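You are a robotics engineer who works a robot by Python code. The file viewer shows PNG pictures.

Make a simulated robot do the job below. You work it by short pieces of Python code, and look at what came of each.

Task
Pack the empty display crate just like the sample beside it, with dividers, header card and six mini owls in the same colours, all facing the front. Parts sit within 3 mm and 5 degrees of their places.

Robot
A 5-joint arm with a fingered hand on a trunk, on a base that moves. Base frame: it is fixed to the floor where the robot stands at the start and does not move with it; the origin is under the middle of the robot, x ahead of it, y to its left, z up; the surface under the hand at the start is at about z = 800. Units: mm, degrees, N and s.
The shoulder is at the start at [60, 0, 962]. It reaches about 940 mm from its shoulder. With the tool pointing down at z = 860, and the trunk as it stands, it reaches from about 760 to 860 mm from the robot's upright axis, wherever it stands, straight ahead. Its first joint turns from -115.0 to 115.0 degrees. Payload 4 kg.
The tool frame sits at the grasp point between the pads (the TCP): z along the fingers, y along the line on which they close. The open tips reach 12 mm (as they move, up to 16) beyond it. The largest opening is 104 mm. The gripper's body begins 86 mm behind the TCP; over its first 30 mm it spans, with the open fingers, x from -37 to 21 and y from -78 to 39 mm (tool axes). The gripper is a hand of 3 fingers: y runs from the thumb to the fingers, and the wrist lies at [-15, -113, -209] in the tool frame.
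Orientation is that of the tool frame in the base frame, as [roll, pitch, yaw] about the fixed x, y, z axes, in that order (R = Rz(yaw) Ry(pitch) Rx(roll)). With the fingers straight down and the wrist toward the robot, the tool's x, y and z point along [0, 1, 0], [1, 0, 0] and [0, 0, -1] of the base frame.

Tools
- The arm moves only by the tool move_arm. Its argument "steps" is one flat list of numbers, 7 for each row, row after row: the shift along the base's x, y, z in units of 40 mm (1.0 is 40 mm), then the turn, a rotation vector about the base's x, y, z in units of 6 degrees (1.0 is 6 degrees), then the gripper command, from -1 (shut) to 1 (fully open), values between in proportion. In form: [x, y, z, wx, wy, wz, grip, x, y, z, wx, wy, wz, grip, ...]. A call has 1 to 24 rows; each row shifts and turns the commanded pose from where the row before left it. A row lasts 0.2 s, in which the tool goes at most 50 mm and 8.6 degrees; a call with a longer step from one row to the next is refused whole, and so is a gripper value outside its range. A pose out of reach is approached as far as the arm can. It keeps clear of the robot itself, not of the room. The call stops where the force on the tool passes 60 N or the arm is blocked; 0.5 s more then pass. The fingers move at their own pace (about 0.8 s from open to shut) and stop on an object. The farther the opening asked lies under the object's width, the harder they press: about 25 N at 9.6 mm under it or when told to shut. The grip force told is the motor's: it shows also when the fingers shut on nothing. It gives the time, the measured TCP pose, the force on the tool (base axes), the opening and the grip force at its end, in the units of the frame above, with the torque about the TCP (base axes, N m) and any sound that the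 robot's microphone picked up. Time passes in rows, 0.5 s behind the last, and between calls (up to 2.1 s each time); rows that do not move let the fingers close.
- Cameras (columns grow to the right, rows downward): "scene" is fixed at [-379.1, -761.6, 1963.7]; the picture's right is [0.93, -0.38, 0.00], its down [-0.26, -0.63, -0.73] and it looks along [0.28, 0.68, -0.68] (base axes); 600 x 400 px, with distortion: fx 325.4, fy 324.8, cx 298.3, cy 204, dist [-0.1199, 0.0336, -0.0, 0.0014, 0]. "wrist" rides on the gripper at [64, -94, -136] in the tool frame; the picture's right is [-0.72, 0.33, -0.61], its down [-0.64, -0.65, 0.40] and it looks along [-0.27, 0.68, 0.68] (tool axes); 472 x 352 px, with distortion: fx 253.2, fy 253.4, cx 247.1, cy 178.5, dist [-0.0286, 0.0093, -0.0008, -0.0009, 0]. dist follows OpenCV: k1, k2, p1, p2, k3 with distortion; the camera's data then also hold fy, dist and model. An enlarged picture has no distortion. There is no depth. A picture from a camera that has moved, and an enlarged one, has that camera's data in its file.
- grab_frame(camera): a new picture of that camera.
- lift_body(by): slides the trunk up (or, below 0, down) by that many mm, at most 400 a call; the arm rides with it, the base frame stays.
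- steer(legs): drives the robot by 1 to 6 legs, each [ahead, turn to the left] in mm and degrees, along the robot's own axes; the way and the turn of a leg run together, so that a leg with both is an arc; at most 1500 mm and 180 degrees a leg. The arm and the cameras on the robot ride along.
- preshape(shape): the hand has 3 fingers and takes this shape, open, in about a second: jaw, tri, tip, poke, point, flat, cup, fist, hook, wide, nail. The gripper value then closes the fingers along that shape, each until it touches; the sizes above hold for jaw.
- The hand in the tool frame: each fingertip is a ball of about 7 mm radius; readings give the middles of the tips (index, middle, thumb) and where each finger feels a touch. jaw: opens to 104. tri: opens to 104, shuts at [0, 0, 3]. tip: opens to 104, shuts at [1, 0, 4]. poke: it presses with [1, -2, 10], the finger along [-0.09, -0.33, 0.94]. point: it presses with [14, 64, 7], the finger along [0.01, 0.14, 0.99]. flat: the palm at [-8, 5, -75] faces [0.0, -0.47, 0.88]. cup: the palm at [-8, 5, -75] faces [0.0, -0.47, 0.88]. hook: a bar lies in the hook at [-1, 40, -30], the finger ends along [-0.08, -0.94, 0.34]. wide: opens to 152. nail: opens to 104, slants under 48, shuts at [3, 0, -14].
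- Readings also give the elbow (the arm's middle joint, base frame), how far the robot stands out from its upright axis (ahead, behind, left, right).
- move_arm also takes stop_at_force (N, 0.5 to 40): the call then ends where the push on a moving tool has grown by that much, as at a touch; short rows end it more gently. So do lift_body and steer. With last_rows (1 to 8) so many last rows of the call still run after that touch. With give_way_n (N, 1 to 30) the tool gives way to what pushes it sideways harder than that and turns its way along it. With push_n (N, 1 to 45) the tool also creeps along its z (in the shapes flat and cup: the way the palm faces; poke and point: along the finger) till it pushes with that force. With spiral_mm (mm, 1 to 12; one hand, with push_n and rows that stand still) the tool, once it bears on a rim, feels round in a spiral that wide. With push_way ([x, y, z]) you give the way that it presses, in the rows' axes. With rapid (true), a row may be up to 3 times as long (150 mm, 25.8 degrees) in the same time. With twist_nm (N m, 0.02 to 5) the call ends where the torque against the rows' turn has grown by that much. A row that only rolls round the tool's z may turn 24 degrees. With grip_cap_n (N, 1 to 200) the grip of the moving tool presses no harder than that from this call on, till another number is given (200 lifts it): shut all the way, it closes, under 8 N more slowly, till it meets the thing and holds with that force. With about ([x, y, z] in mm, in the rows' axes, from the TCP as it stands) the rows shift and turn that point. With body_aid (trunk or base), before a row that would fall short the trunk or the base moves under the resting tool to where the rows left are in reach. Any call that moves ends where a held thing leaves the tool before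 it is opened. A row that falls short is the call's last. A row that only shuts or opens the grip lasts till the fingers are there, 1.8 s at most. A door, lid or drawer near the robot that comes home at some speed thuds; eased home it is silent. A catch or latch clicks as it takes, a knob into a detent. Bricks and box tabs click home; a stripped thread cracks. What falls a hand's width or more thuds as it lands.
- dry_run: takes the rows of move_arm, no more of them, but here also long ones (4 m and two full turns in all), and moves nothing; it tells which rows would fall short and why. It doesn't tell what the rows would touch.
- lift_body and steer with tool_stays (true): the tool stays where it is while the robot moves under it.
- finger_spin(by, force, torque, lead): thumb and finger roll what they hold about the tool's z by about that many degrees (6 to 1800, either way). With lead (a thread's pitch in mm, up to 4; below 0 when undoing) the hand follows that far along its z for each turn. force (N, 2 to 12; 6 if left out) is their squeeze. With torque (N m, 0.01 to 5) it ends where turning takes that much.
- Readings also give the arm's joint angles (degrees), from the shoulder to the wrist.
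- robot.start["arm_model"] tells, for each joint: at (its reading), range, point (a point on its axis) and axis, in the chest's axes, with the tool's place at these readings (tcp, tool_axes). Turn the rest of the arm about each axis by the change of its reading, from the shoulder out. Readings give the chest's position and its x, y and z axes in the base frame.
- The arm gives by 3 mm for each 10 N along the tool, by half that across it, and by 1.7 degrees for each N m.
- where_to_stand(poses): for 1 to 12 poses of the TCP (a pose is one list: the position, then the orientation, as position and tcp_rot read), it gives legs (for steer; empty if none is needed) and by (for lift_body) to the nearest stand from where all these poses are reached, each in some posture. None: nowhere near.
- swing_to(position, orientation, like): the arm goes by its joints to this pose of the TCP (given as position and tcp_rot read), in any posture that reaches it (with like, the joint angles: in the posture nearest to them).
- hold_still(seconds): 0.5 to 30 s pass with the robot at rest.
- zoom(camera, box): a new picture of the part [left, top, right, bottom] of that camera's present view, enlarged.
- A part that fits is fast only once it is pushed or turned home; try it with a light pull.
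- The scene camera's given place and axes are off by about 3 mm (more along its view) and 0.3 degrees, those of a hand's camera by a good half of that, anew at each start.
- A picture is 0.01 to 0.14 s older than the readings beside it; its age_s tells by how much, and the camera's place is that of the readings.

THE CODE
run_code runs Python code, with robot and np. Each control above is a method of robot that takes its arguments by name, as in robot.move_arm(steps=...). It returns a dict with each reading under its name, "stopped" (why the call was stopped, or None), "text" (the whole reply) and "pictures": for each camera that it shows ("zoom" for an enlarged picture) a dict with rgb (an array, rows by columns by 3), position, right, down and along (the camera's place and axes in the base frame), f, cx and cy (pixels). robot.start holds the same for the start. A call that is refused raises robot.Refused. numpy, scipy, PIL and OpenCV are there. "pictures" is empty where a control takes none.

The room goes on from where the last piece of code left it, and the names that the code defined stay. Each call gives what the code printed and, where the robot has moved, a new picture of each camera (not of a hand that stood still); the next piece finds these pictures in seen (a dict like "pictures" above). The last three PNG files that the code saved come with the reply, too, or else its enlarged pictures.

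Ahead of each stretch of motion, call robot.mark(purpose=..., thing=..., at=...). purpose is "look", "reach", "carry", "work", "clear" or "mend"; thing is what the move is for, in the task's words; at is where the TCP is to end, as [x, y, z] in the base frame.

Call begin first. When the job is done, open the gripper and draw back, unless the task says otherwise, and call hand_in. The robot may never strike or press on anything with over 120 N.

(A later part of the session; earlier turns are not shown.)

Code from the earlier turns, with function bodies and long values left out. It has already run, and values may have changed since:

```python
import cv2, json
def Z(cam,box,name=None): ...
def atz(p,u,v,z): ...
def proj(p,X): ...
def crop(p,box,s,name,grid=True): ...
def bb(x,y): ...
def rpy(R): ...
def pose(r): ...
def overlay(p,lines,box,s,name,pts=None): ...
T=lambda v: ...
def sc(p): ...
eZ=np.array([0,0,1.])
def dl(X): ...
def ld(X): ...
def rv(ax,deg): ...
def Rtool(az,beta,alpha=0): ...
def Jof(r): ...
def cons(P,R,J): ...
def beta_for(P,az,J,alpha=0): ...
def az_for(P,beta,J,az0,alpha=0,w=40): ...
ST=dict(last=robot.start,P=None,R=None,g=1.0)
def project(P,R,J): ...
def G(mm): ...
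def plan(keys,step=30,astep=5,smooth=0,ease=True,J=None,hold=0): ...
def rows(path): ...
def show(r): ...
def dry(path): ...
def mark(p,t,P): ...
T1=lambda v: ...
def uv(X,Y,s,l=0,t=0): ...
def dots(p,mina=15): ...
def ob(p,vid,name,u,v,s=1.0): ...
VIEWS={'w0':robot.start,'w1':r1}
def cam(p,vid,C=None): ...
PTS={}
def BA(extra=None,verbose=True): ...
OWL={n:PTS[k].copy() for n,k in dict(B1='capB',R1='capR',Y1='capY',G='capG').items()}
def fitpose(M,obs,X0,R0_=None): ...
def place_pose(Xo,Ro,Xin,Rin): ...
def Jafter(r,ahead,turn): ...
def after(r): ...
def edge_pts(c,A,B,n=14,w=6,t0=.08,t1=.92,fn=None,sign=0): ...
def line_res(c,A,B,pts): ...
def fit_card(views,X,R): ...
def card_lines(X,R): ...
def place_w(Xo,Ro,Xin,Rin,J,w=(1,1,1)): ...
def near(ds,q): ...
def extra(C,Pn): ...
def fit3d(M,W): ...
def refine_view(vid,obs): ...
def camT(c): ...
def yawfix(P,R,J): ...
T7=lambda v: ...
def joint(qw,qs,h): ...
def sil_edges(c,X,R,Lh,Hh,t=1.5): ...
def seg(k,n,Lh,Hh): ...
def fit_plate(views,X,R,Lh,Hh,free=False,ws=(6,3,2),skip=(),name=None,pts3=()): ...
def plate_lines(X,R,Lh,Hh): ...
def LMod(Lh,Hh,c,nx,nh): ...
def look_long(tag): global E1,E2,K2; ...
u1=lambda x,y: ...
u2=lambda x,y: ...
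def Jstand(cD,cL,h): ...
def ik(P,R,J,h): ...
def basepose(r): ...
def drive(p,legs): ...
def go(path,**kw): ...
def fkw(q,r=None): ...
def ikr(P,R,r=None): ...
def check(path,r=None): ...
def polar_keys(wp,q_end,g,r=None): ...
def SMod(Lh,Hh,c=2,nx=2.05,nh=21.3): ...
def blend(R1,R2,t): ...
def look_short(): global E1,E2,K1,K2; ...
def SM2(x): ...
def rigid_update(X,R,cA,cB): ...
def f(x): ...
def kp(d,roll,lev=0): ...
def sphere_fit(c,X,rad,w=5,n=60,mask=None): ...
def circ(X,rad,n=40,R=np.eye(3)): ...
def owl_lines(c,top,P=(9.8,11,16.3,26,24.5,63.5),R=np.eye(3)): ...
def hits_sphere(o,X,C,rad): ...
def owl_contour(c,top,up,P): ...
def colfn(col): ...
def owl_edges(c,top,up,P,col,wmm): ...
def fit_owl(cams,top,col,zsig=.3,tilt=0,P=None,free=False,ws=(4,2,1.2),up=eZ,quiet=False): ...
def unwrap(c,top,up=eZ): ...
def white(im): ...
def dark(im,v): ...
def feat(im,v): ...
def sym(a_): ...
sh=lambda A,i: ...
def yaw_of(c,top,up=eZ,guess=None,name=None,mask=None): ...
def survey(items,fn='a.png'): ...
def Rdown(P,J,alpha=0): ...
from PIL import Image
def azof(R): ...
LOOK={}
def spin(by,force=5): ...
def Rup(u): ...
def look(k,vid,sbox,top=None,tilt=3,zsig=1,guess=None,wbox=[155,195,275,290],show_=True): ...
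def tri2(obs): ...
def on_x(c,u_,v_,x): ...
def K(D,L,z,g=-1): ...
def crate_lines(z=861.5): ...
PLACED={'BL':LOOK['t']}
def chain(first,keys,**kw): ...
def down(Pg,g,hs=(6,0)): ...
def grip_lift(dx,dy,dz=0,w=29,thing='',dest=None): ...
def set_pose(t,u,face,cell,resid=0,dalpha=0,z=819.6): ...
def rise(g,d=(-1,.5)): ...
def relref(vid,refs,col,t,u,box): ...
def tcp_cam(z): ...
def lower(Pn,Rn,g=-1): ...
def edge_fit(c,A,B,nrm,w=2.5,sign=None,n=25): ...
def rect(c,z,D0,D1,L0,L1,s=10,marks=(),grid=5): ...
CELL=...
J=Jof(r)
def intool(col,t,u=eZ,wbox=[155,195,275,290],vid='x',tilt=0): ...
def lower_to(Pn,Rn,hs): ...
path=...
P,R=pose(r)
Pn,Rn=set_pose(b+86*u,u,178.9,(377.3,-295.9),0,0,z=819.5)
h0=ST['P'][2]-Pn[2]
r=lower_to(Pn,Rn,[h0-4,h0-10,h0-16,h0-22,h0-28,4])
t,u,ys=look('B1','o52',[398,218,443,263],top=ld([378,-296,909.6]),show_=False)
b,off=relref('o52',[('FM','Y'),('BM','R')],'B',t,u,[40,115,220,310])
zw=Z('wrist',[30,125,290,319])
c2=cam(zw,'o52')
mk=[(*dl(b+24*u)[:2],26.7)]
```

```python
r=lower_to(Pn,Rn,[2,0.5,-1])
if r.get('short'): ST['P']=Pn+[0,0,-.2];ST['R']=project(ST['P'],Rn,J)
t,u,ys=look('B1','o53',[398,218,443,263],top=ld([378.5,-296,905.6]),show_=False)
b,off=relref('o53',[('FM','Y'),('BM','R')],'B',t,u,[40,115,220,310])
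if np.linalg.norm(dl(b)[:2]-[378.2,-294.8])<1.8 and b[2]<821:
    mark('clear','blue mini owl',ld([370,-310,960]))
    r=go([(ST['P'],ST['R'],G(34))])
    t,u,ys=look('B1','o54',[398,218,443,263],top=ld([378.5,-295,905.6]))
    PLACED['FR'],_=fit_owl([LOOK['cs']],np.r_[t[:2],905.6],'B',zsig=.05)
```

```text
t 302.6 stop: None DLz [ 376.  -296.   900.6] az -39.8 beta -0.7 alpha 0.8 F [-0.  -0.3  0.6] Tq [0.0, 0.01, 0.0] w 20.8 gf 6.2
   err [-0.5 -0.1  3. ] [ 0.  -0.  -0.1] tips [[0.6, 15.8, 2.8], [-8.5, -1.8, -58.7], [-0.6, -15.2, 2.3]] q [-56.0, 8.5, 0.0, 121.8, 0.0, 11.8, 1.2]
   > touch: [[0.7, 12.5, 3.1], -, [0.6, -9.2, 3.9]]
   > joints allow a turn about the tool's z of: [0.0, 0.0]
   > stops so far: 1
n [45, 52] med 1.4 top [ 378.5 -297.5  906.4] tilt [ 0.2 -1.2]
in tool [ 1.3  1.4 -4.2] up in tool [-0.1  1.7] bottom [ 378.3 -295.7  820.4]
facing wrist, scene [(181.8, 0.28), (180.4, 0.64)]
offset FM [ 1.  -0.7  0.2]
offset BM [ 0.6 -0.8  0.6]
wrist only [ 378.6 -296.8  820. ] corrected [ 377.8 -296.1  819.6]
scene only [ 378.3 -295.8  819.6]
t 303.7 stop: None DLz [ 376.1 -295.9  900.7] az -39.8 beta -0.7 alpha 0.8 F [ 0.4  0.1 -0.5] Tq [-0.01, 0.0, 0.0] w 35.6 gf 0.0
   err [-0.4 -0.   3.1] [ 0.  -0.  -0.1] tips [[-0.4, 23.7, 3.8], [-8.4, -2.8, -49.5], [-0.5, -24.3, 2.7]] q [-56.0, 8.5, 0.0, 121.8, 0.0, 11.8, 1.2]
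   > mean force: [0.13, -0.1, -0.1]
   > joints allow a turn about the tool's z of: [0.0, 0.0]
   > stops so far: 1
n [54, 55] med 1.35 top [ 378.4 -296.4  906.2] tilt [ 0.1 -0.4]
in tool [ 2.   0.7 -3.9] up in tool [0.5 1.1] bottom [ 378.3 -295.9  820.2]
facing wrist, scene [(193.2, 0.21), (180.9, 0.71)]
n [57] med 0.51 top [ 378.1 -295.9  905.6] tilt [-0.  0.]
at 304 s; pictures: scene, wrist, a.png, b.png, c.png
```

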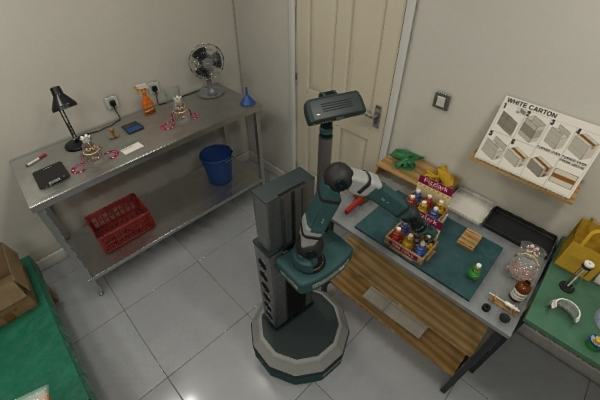

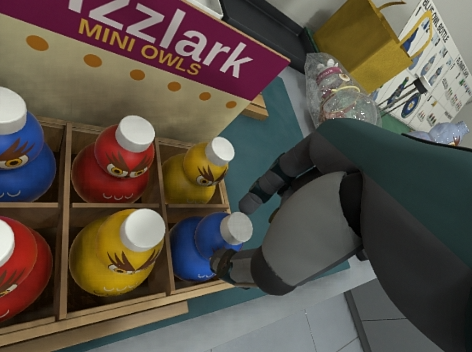

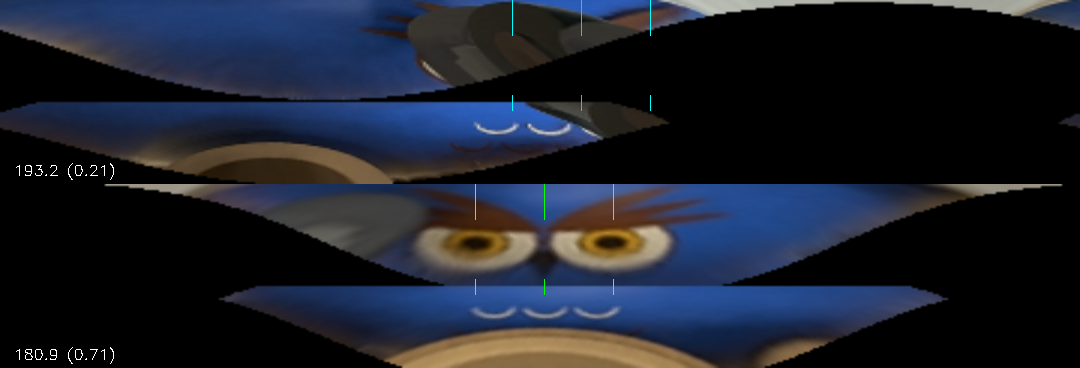

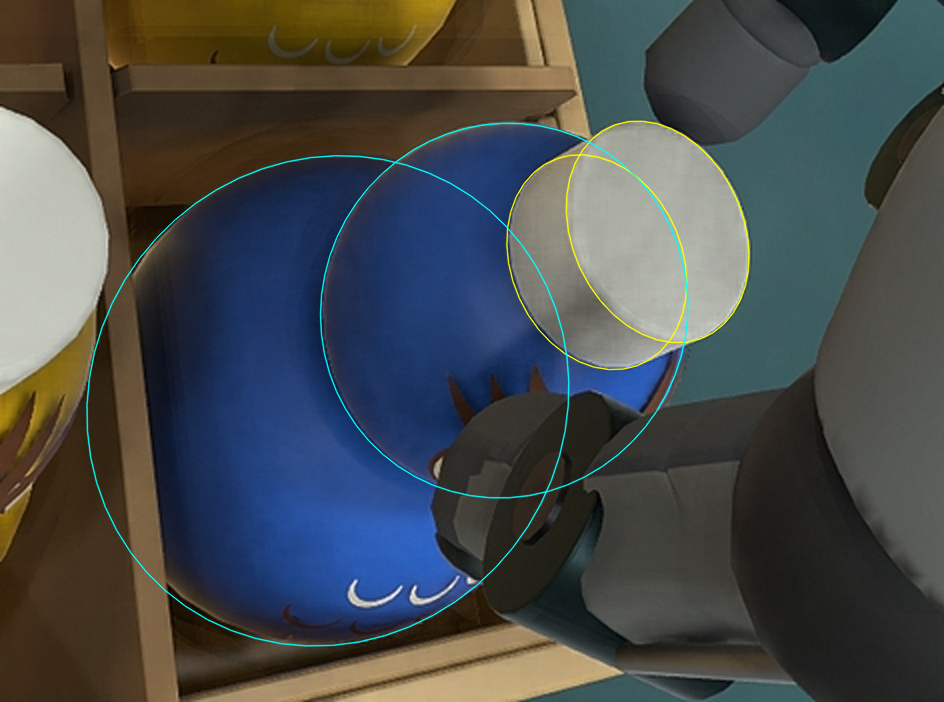

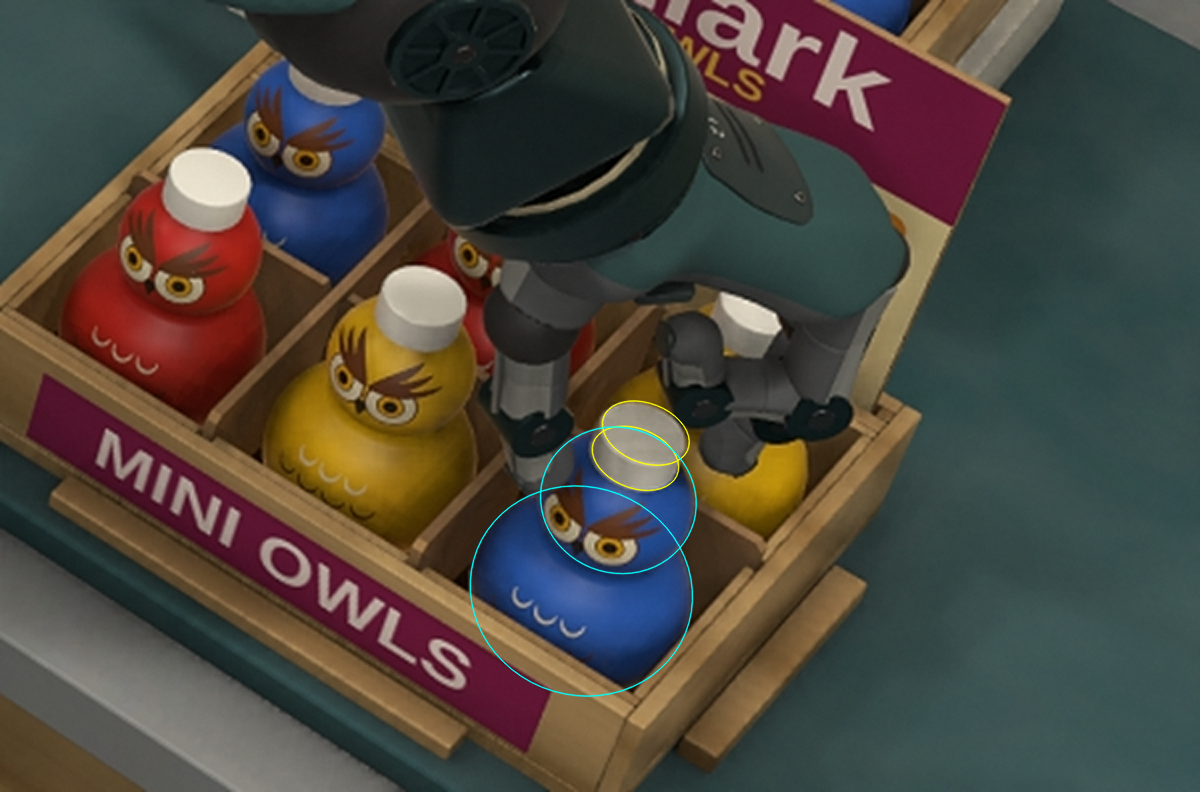

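```python
path=chain(rise(G(34),(0,0)),[K(366,-292,960,G(60)),K(345,-285,1015,1.0)],step=30,smooth=.5,ease=True)
d=robot.dry_run(steps=rows(path));print(d['text'])
if 'every row is in reach' in d['text']:
    mark('clear','blue mini owl',path[-1][0])
    r=go(path);VIEWS['f']=r
    zf=Z('wrist',[20,30,290,300],'a.png');sC=Z('scene',[380,180,455,268],'b.png')
```

```text
every row is in reach
fingertips at the last pose, as now bent (base frame): [[451.0, -139.0, 1014.0], [422.0, -138.0, 1068.0], [405.0, -125.0, 1015.0]]
t 305.6 stop: None DLz [ 345.6 -285.7 1017. ] az -39.8 beta 0.1 alpha 0.3 F [ 0.8 -0.2 -0.2] Tq [0.01, -0.02, 0.01] w 99.1 gf 0.1
   err [ 0.6 -0.7  2. ] [-0.3 -0.2  0.3] tips [[0.6, 57.7, 2.0], [-8.2, -3.1, -48.1], [0.1, -58.9, 2.3]] q [-54.7, -4.8, 0.0, 116.2, 0.0, 31.3, -0.2]
   > joints allow a turn about the tool's z of: [0.0, 0.0]
   > stops so far: 1
at 306 s; pictures: scene, wrist, a.png, b.png
```

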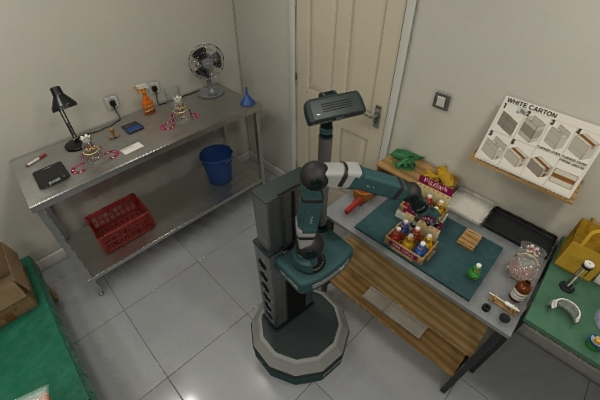

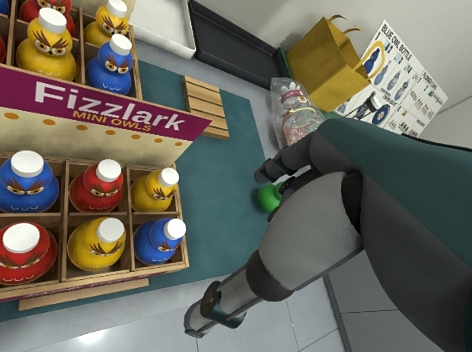

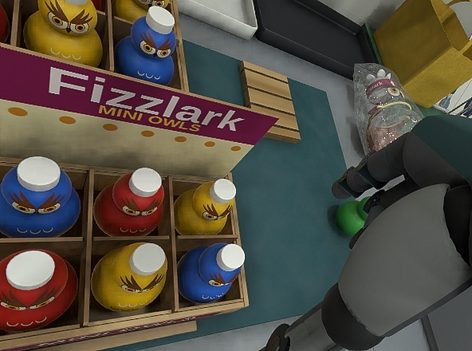

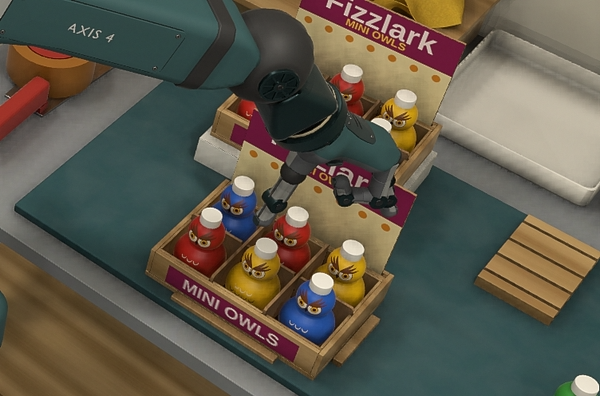

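```python
zs=Z('scene',[384,214,442,262]);cs=cam(zs,'s')
zw=Z('wrist',[0,135,200,295]);cw=cam(zw,'f')
COL={'BL':'B','BM':'R','BR':'Y','FL':'R','FM':'Y','FR':'B'}
pics=[];offs=[]
for k,c_ in COL.items():
    ts,us=fit_owl([cs],np.r_[PLACED[k][:2],905.6],c_,zsig=.05,quiet=True)
    tw,uw=fit_owl([cw],ts,c_,zsig=30,quiet=True,ws=(6,4,2,1.2));offs.append(tw-ts)
    y1,s1,p=yaw_of(cs,ts,name=k,guess=180);y2,s2,_=yaw_of(cw,tw,guess=180);pics.append(p)
    print(k,'scene',dl(ts)[:2].round(1),'off centre',(dl(ts)[:2]-CELL[k]).round(1),'wrist-scene',dl(tw-ts).round(1),'facing',round(y1,1),round(y2,1))
off=np.median(offs,0);cw['position']=np.array(cw['position'])-off
Image.fromarray(np.vstack([rect(cw,z_,338,490,-128,-340,s=4) for z_ in (852.9,861.5)])).save('a.png')
Image.fromarray(cv2.resize(zs['rgb'],None,fx=2.5,fy=2.5,interpolation=cv2.INTER_CUBIC)).save('b.png')
# card: top right corner of the new crate and of the sample, from both cameras
zc=Z('wrist',[150,95,230,175]);zc2=Z('scene',[425,205,455,250])
im=Image.new('RGB',(1400,792));crop(zc,[0,0,zc['rgb'].shape[1],zc['rgb'].shape[0]],2,'c.png');im.paste(Image.open('c.png'),(0,0));crop(zc2,[0,0,zc2['rgb'].shape[1],zc2['rgb'].shape[0]],2,'c.png');im.paste(Image.open('c.png'),(720,0));im.save('c.png')
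```

```text
BL scene [ 440.6 -170.8] off centre [0.7 1.2] wrist-scene [ 1.2 -0.1 -1. ] facing 180.8 180.9
BM scene [ 441.  -233.1] off centre [1.1 0.4] wrist-scene [ 1.2 -0.  -1. ] facing 180.8 181.6
BR scene [ 438.6 -295.7] off centre [-1.3 -0.7] wrist-scene [ 1.6 -0.2 -1.4] facing 181.6 182.6
FL scene [ 377.6 -172.1] off centre [-0.8 -0.1] wrist-scene [ 0.9 -0.  -0.6] facing 179.4 180.1
FM scene [ 380.2 -233.5] off centre [1.8 0. ] wrist-scene [ 1.2  0.1 -0.9] facing 178.2 179.3
FR scene [ 377.8 -296. ] off centre [-0.8 -1. ] wrist-scene [ 1.5 -0.1 -1.2] facing 180.8 181.4
at 306 s; pictures: a.png, b.png, c.png
```

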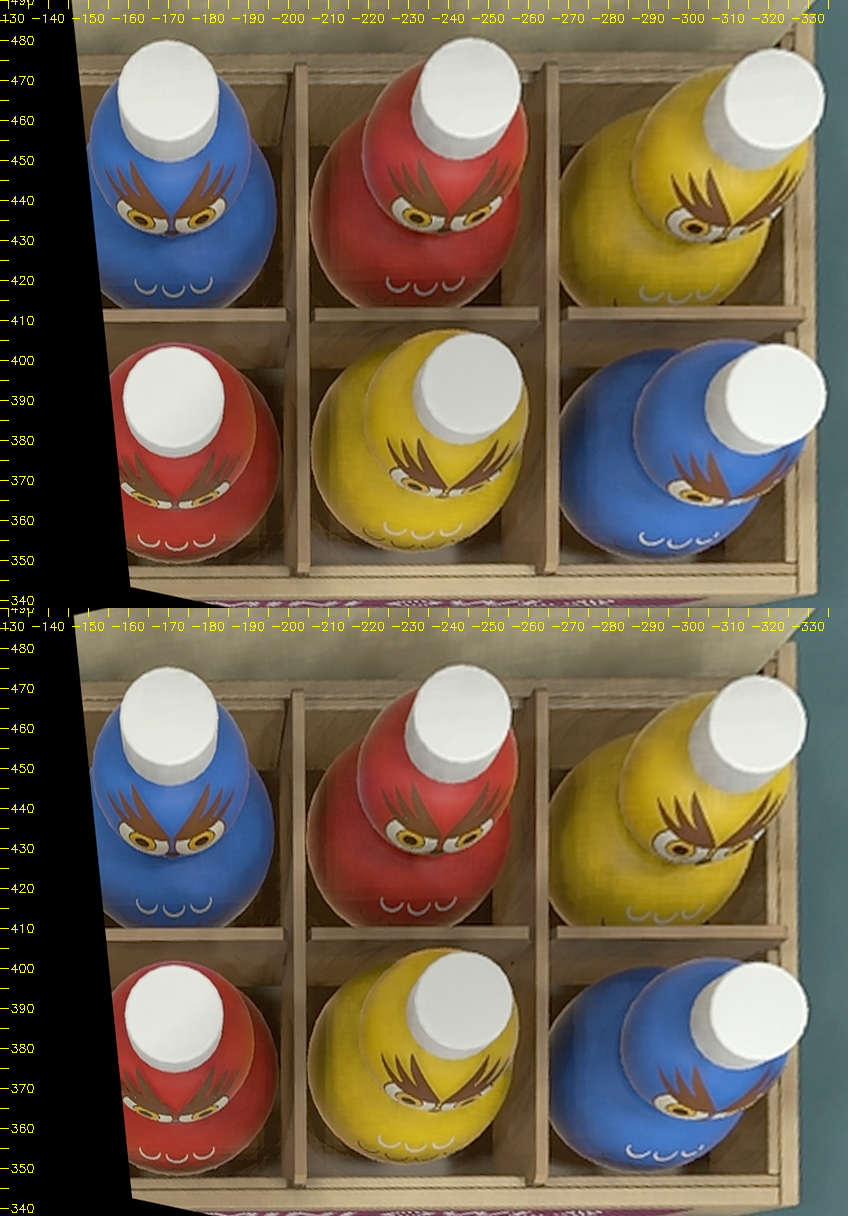

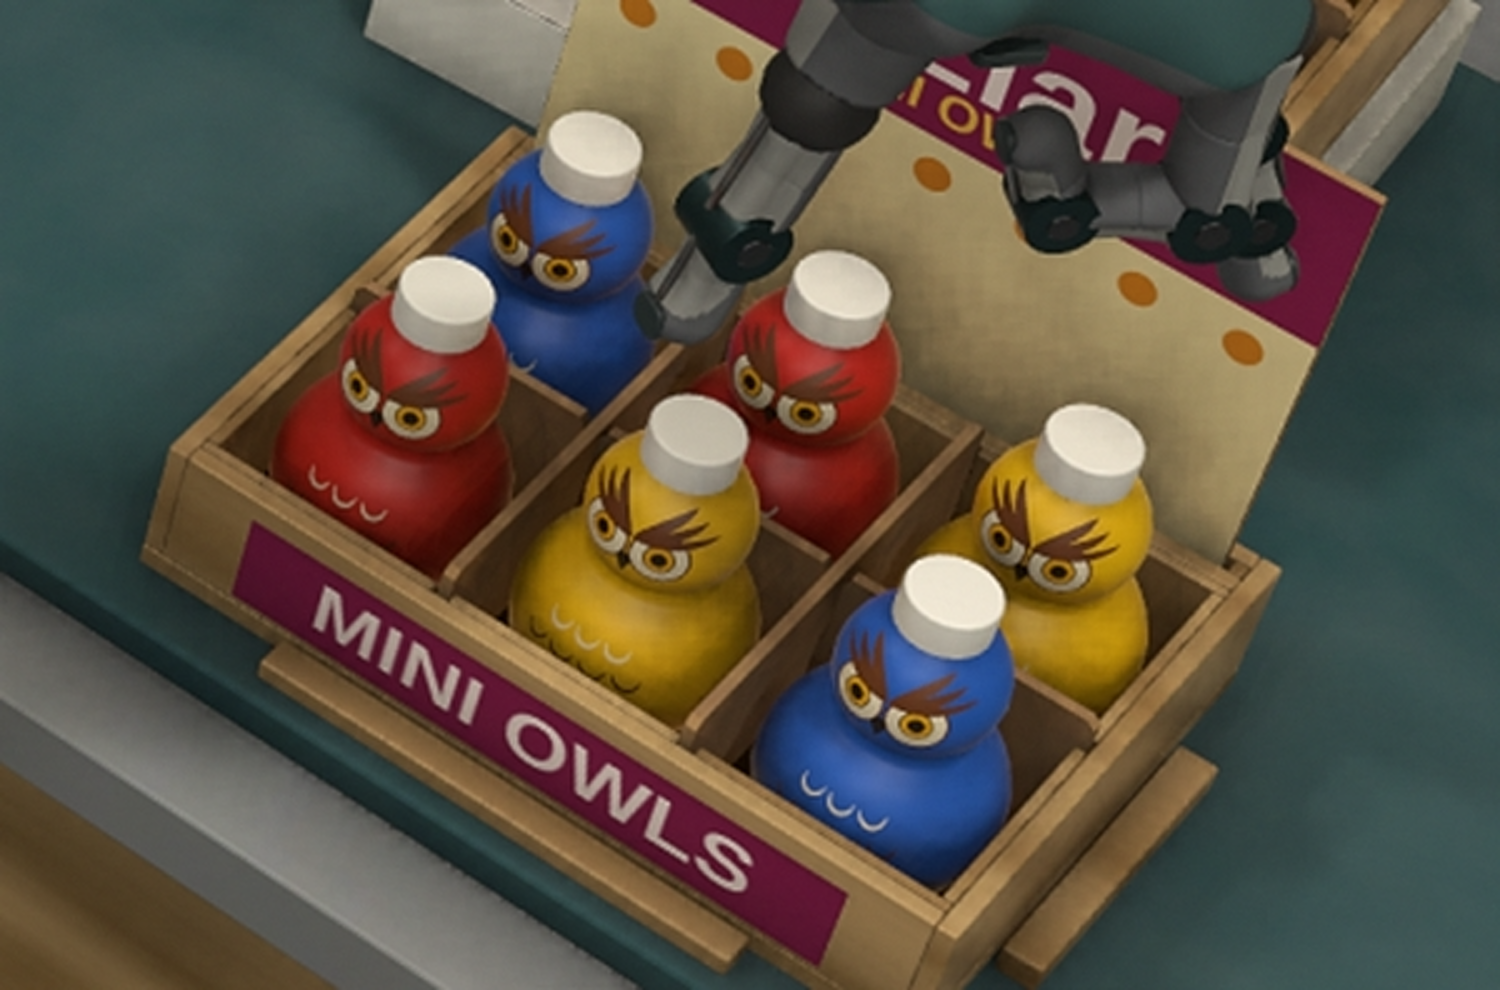

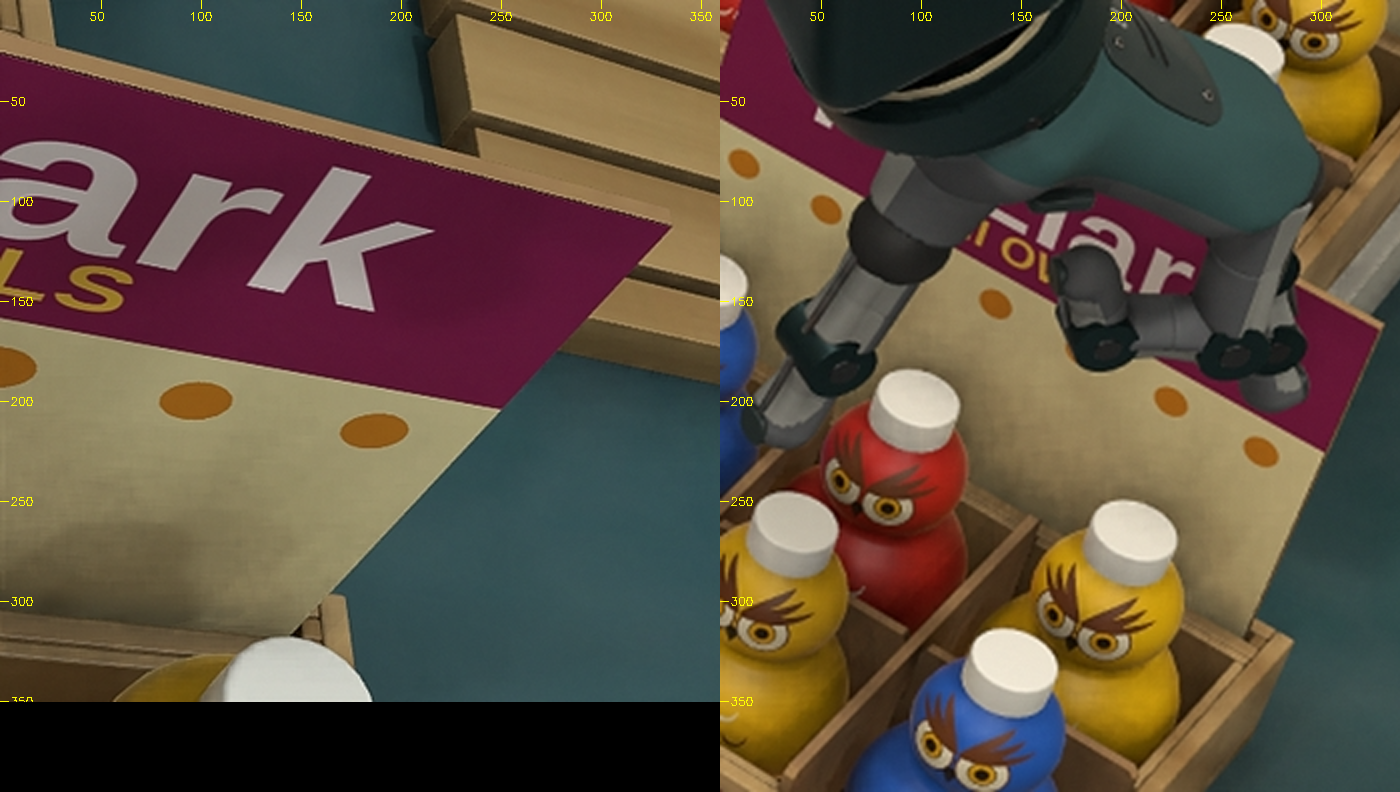

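```python
c1=cam(zc,'f');c1['position']=np.array(c1['position'])-off;c2=cam(zc2,'s')
X=tri2([(c1,335.5,112.5),(c2,329.5,162)]);print('card top right',dl(X).round(1))
X2=tri2([(c1,250.5,204),(c2,302,226)]);print('band lower right',dl(X2).round(1))
X3=tri2([(c1,149,315),(c2,265.5,311)]);print('at the rim',dl(X3).round(1))
# sample card's top right corner, expected from the same place relative to its owls
a=np.radians(2.43);Rz=np.array([[np.cos(a),-np.sin(a)],[np.sin(a),np.cos(a)]])
rel=dl(X)[:2]-np.array(CELL['BR']);S=ld([*(np.array([643.0,-237.6])+Rz@rel),dl(X)[2]+35.9])
zq=Z('scene',[432,178,456,200]);cq=cam(zq,'s')
overlay(cq,[],[0,0,zq['rgb'].shape[1],zq['rgb'].shape[0]],2,'a.png',pts=[S]);print(proj(cq,S),cq['f']/np.linalg.norm(S-cq['position']),'px/mm')
tg,_=fit_owl([cam(Z('scene',[462,255,492,285]),'s')],OWL['G'],'G',zsig=.05)
```

```text
card top right [ 478.2 -320.8  970. ]
band lower right [ 478.2 -321.3  924.1]
at the rim [ 477.5 -321.1  857.9]
[[447.1 208. ]] 2.6962733726103654 px/mm
n [87] med 0.79 top [ 443.9 -528.2  898.7] tilt [0. 0.]
at 306 s; pictures: a.png
```

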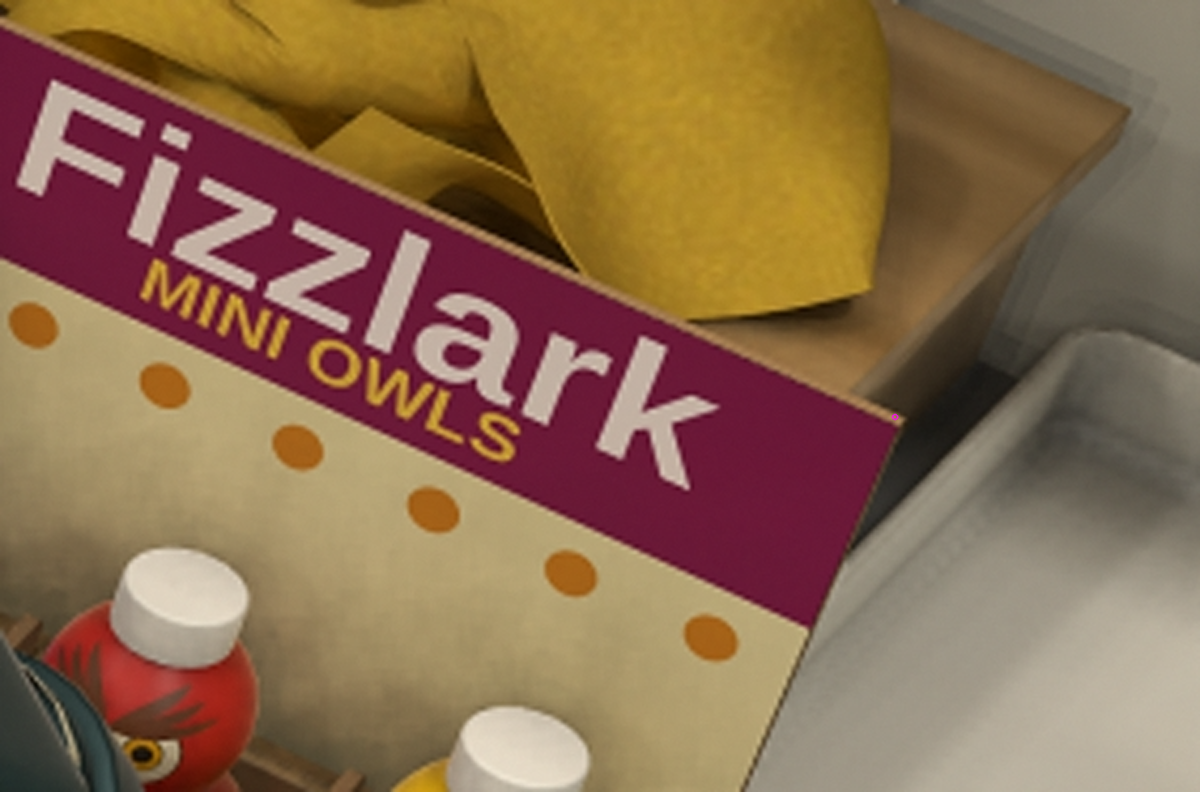

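```python
zq2=Z('scene',[415,185,455,220]);cq2=cam(zq2,'s')
S1,_=fit_owl([cq2],ld([643,-238,941.5]),'Y',zsig=.05);S2,_=fit_owl([cq2],ld([640.5,-176.5,941.5]),'R',zsig=.05)
Xs=atz(cq,449.5,214,970+35.9)
a=np.radians(2.43);Ri=np.array([[np.cos(a),np.sin(a)],[-np.sin(a),np.cos(a)]])
print('sample card corner from its back-right owl',(Ri@(dl(Xs)[:2]-dl(S1)[:2])).round(1))
Xo=atz(c2,329.5,162,970);print('new card corner from its back-right cell',(dl(Xo)[:2]-CELL['BR']).round(1))
Image.fromarray(cv2.resize(zq2['rgb'],None,fx=2,fy=2,interpolation=cv2.INTER_CUBIC)).save('a.png')
```

```text
n [62] med 0.71 top [ 642.8 -237.2  941.5] tilt [-0.  0.]
n [54] med 0.92 top [ 640.  -175.8  941.5] tilt [-0.  0.]
sample card corner from its back-right owl [ 35.9 -28.1]
new card corner from its back-right cell [ 38.9 -25.8]
at 306 s; pictures: a.png
```

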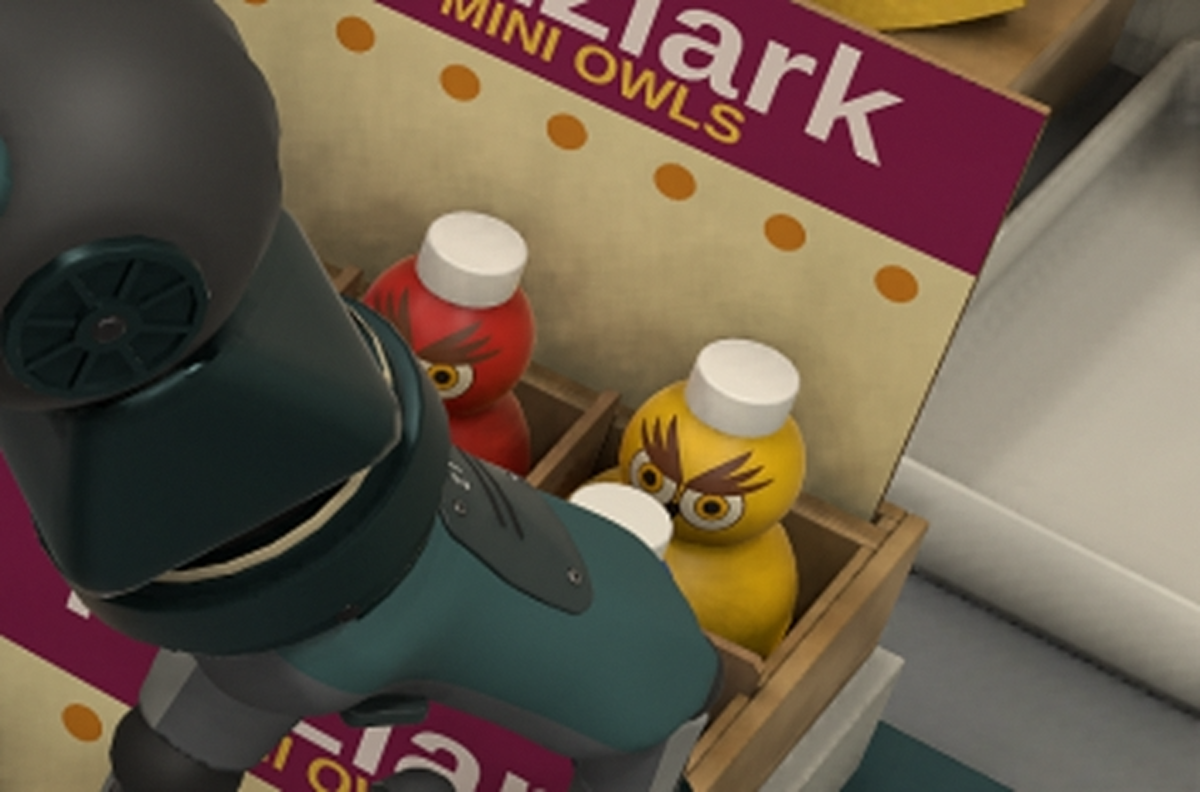

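```python
z1=Z('wrist',[150,140,200,180]);ca=cam(z1,'f');ca['position']=np.array(ca['position'])-off
A=rect(ca,852.9,460,492,-300,-338,s=18,grid=1)
q=proj(cam(robot.grab_frame(camera='scene')['pictures']['scene'],'s'),np.array([ld([478,-322,853]),ld([478,-144,853]),ld([680,-264,889])]));print(q)
def zat(X,h=7):
    c=cam(robot.grab_frame(camera='scene')['pictures']['scene'],'s');u_,v_=proj(c,X)[0]
    for _ in range(2):
        z=cam(Z('scene',[int(u_-h*1.5),int(v_-h),int(u_+h*1.5),int(v_+h)]),'s');e=proj(z,X)[0]-[z['rgb'].shape[1]/2,z['rgb'].shape[0]/2]
        u_,v_=np.array([u_,v_])+e*c['f']/z['f']
    return z
sb=zat(ld([476,-320,853]));sl=zat(ld([476,-146,853]));ss=zat(ld([680,-262,889]))
Image.fromarray(A).save('a.png')
B=np.hstack([rect(sb,852.9,460,492,-300,-338,s=14,grid=1),rect(sl,852.9,460,492,-128,-166,s=14,grid=1)])
Image.fromarray(B).save('b.png')
# sample, in the new crate's coordinates
def to_sample(c):
    c=dict(c);Rm=rv(eZ,-2.43);o=ld([*CELL['BR'],905.6])
    c['position']=o+Rm@(np.array(c['position'])-S1)
    for k in('right','down','along'): c[k]=Rm@np.array(c[k])
    return c
Image.fromarray(rect(to_sample(ss),852.9,460,492,-300,-338,s=14,grid=1)).save('c.png')
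print({k:dl(v).round(1).tolist() for k,v in PTS.items() if np.shape(v)==(3,)})
```

```text
[[436.  241.5]
 [402.9 221.9]
 [446.8 208.2]]
{'bandL': [688.3, -339.1, 917.2], 'bandR': [688.2, -516.1, 917.6], 'barBL': [588.1, -387.7, 826.0], 'barBR': [588.2, -467.2, 826.1], 'barFR': [575.9, -467.4, 826.1], 'capB': [540.4, -372.4, 898.3], 'capG': [444.0, -527.2, 898.3], 'capR': [455.0, -427.6, 898.3], 'capY': [539.8, -514.4, 898.3], 'cardTL': [689.3, -338.6, 963.4], 'cardTR': [690.2, -516.4, 962.6], 'dot0': [687.7, -352.7, 907.3], 'dot1': [687.7, -377.6, 907.3], 'dot2': [687.7, -402.6, 907.3], 'dot4': [687.8, -452.3, 907.2], 'dot5': [687.7, -477.3, 907.2], 'dot6': [687.8, -502.2, 907.2], 'frTR': [590.7, -489.4, 853.4], 'longTL': [652.0, -335.6, 852.6], 'longTR': [650.9, -520.2, 853.2], 'matBR': [714.5, -572.1, 811.9], 'midTL': [621.8, -366.3, 852.5], 'midTR': [621.3, -489.5, 852.8], 'bar3BL': [648.1, -388.0, 826.1], 'bar3BR': [648.1, -467.9, 826.1], 'bar4BL': [683.0, -388.0, 826.1], 'bar4BR': [683.0, -467.8, 826.1], 'cardBL': [683.7, -339.1, 815.2], 'cardBR': [684.6, -517.0, 812.7], 'dot3': [687.7, -427.4, 907.2], 'h5BL': [482.7, -143.2, 859.6], 'h5BR': [479.6, -321.1, 863.5], 'h5dot0': [490.7, -155.6, 952.8], 'h5dot1': [490.2, -180.4, 953.4], 'h5dot2': [489.8, -205.5, 953.9], 'h5dot3': [489.4, -230.5, 954.4], 'h5dot4': [488.8, -255.3, 955.1], 'h5dot5': [488.4, -280.3, 955.6], 'h5dot6': [487.9, -305.0, 956.3], 'kcLb': [482.0, -142.5, 852.1], 'kcLf': [478.8, -142.5, 852.1], 'kcRb': [481.9, -323.1, 852.1], 'kcRf': [478.5, -323.0, 852.1], 'kiBL': [469.7, -141.7, 852.1], 'kiBR': [469.6, -323.9, 852.1], 'koBL': [487.1, -134.2, 852.1], 'ks1a': [470.5, -199.8, 852.1], 'ks1aF': [470.4, -199.6, 819.6], 'ks1b': [470.4, -204.5, 852.1], 'ks1bF': [470.5, -204.5, 819.6], 'ks2a': [470.4, -261.3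, 852.1], 'ks2aF': [470.3, -261.1, 819.6], 'ks2b': [470.5, -265.9, 852.1], 'ks2bF': [470.5, -265.8, 819.6], 'FtopL': [588.7, -366.5, 855.3], 'LtopL': [649.7, -336.7, 853.2], 'LtopR': [649.6, -519.7, 853.1], 'MtopL': [618.9, -366.8, 854.4], 'MtopR': [619.2, -488.9, 853.3], 'bar2BL': [618.2, -388.1, 825.8], 'bar2BR': [618.1, -467.8, 826.0], 'cdot0': [479.1, -156.7, 913.5], 'cdot1': [479.1, -181.6, 913.4], 'cdot2': [479.0, -206.5, 913.7], 'cdot3': [478.9, -231.3, 913.7], 'cdot4': [478.9, -256.3, 913.8], 'cdot5': [479.0, -281.4, 913.7], 'cdot6': [479.0, -306.3, 913.5], 'kf1a': [349.6, -199.6, 852.1], 'kf1b': [349.6, -204.4, 852.1], 'kf2a': [349.6, -261.4, 852.1], 'kf2b': [349.6, -265.5, 852.1], 'kla': [407.1, -141.5, 852.1], 'klb': [412.3, -141.5, 852.1], 'kf1bF': [349.6, -204.4, 819.6], 'kf2bF': [349.6, -265.5, 819.6]}
at 306 s; pictures: a.png, b.png, c.png
```

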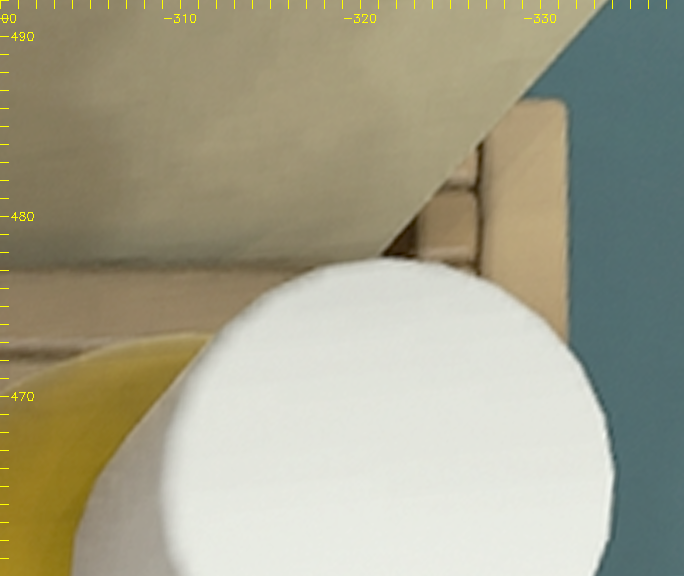

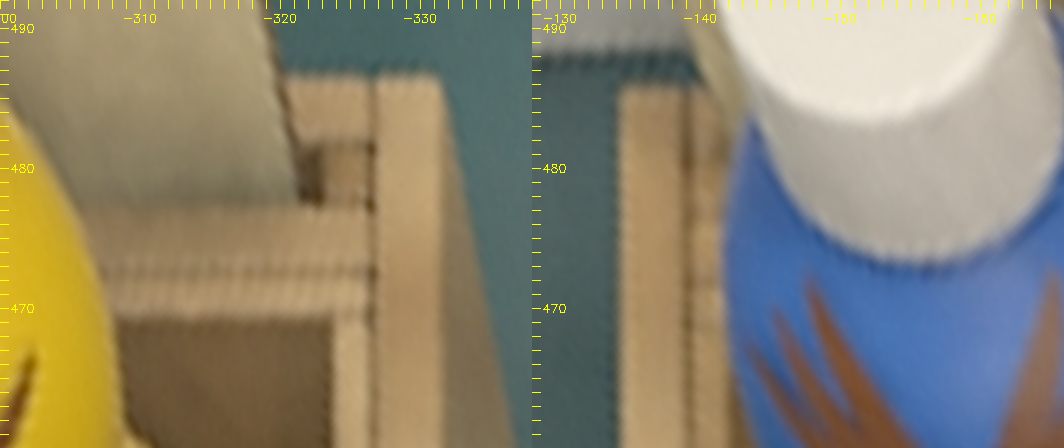

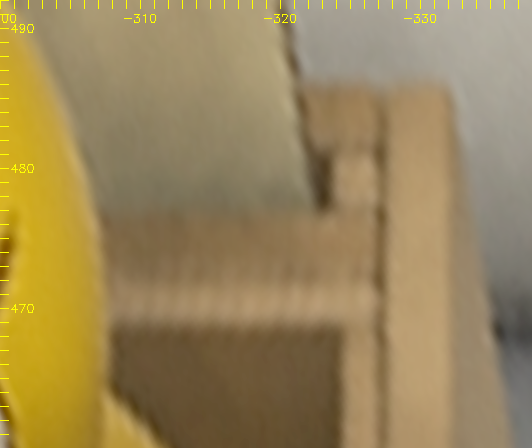

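Request:
hand_in()

```text
Handed in.
```

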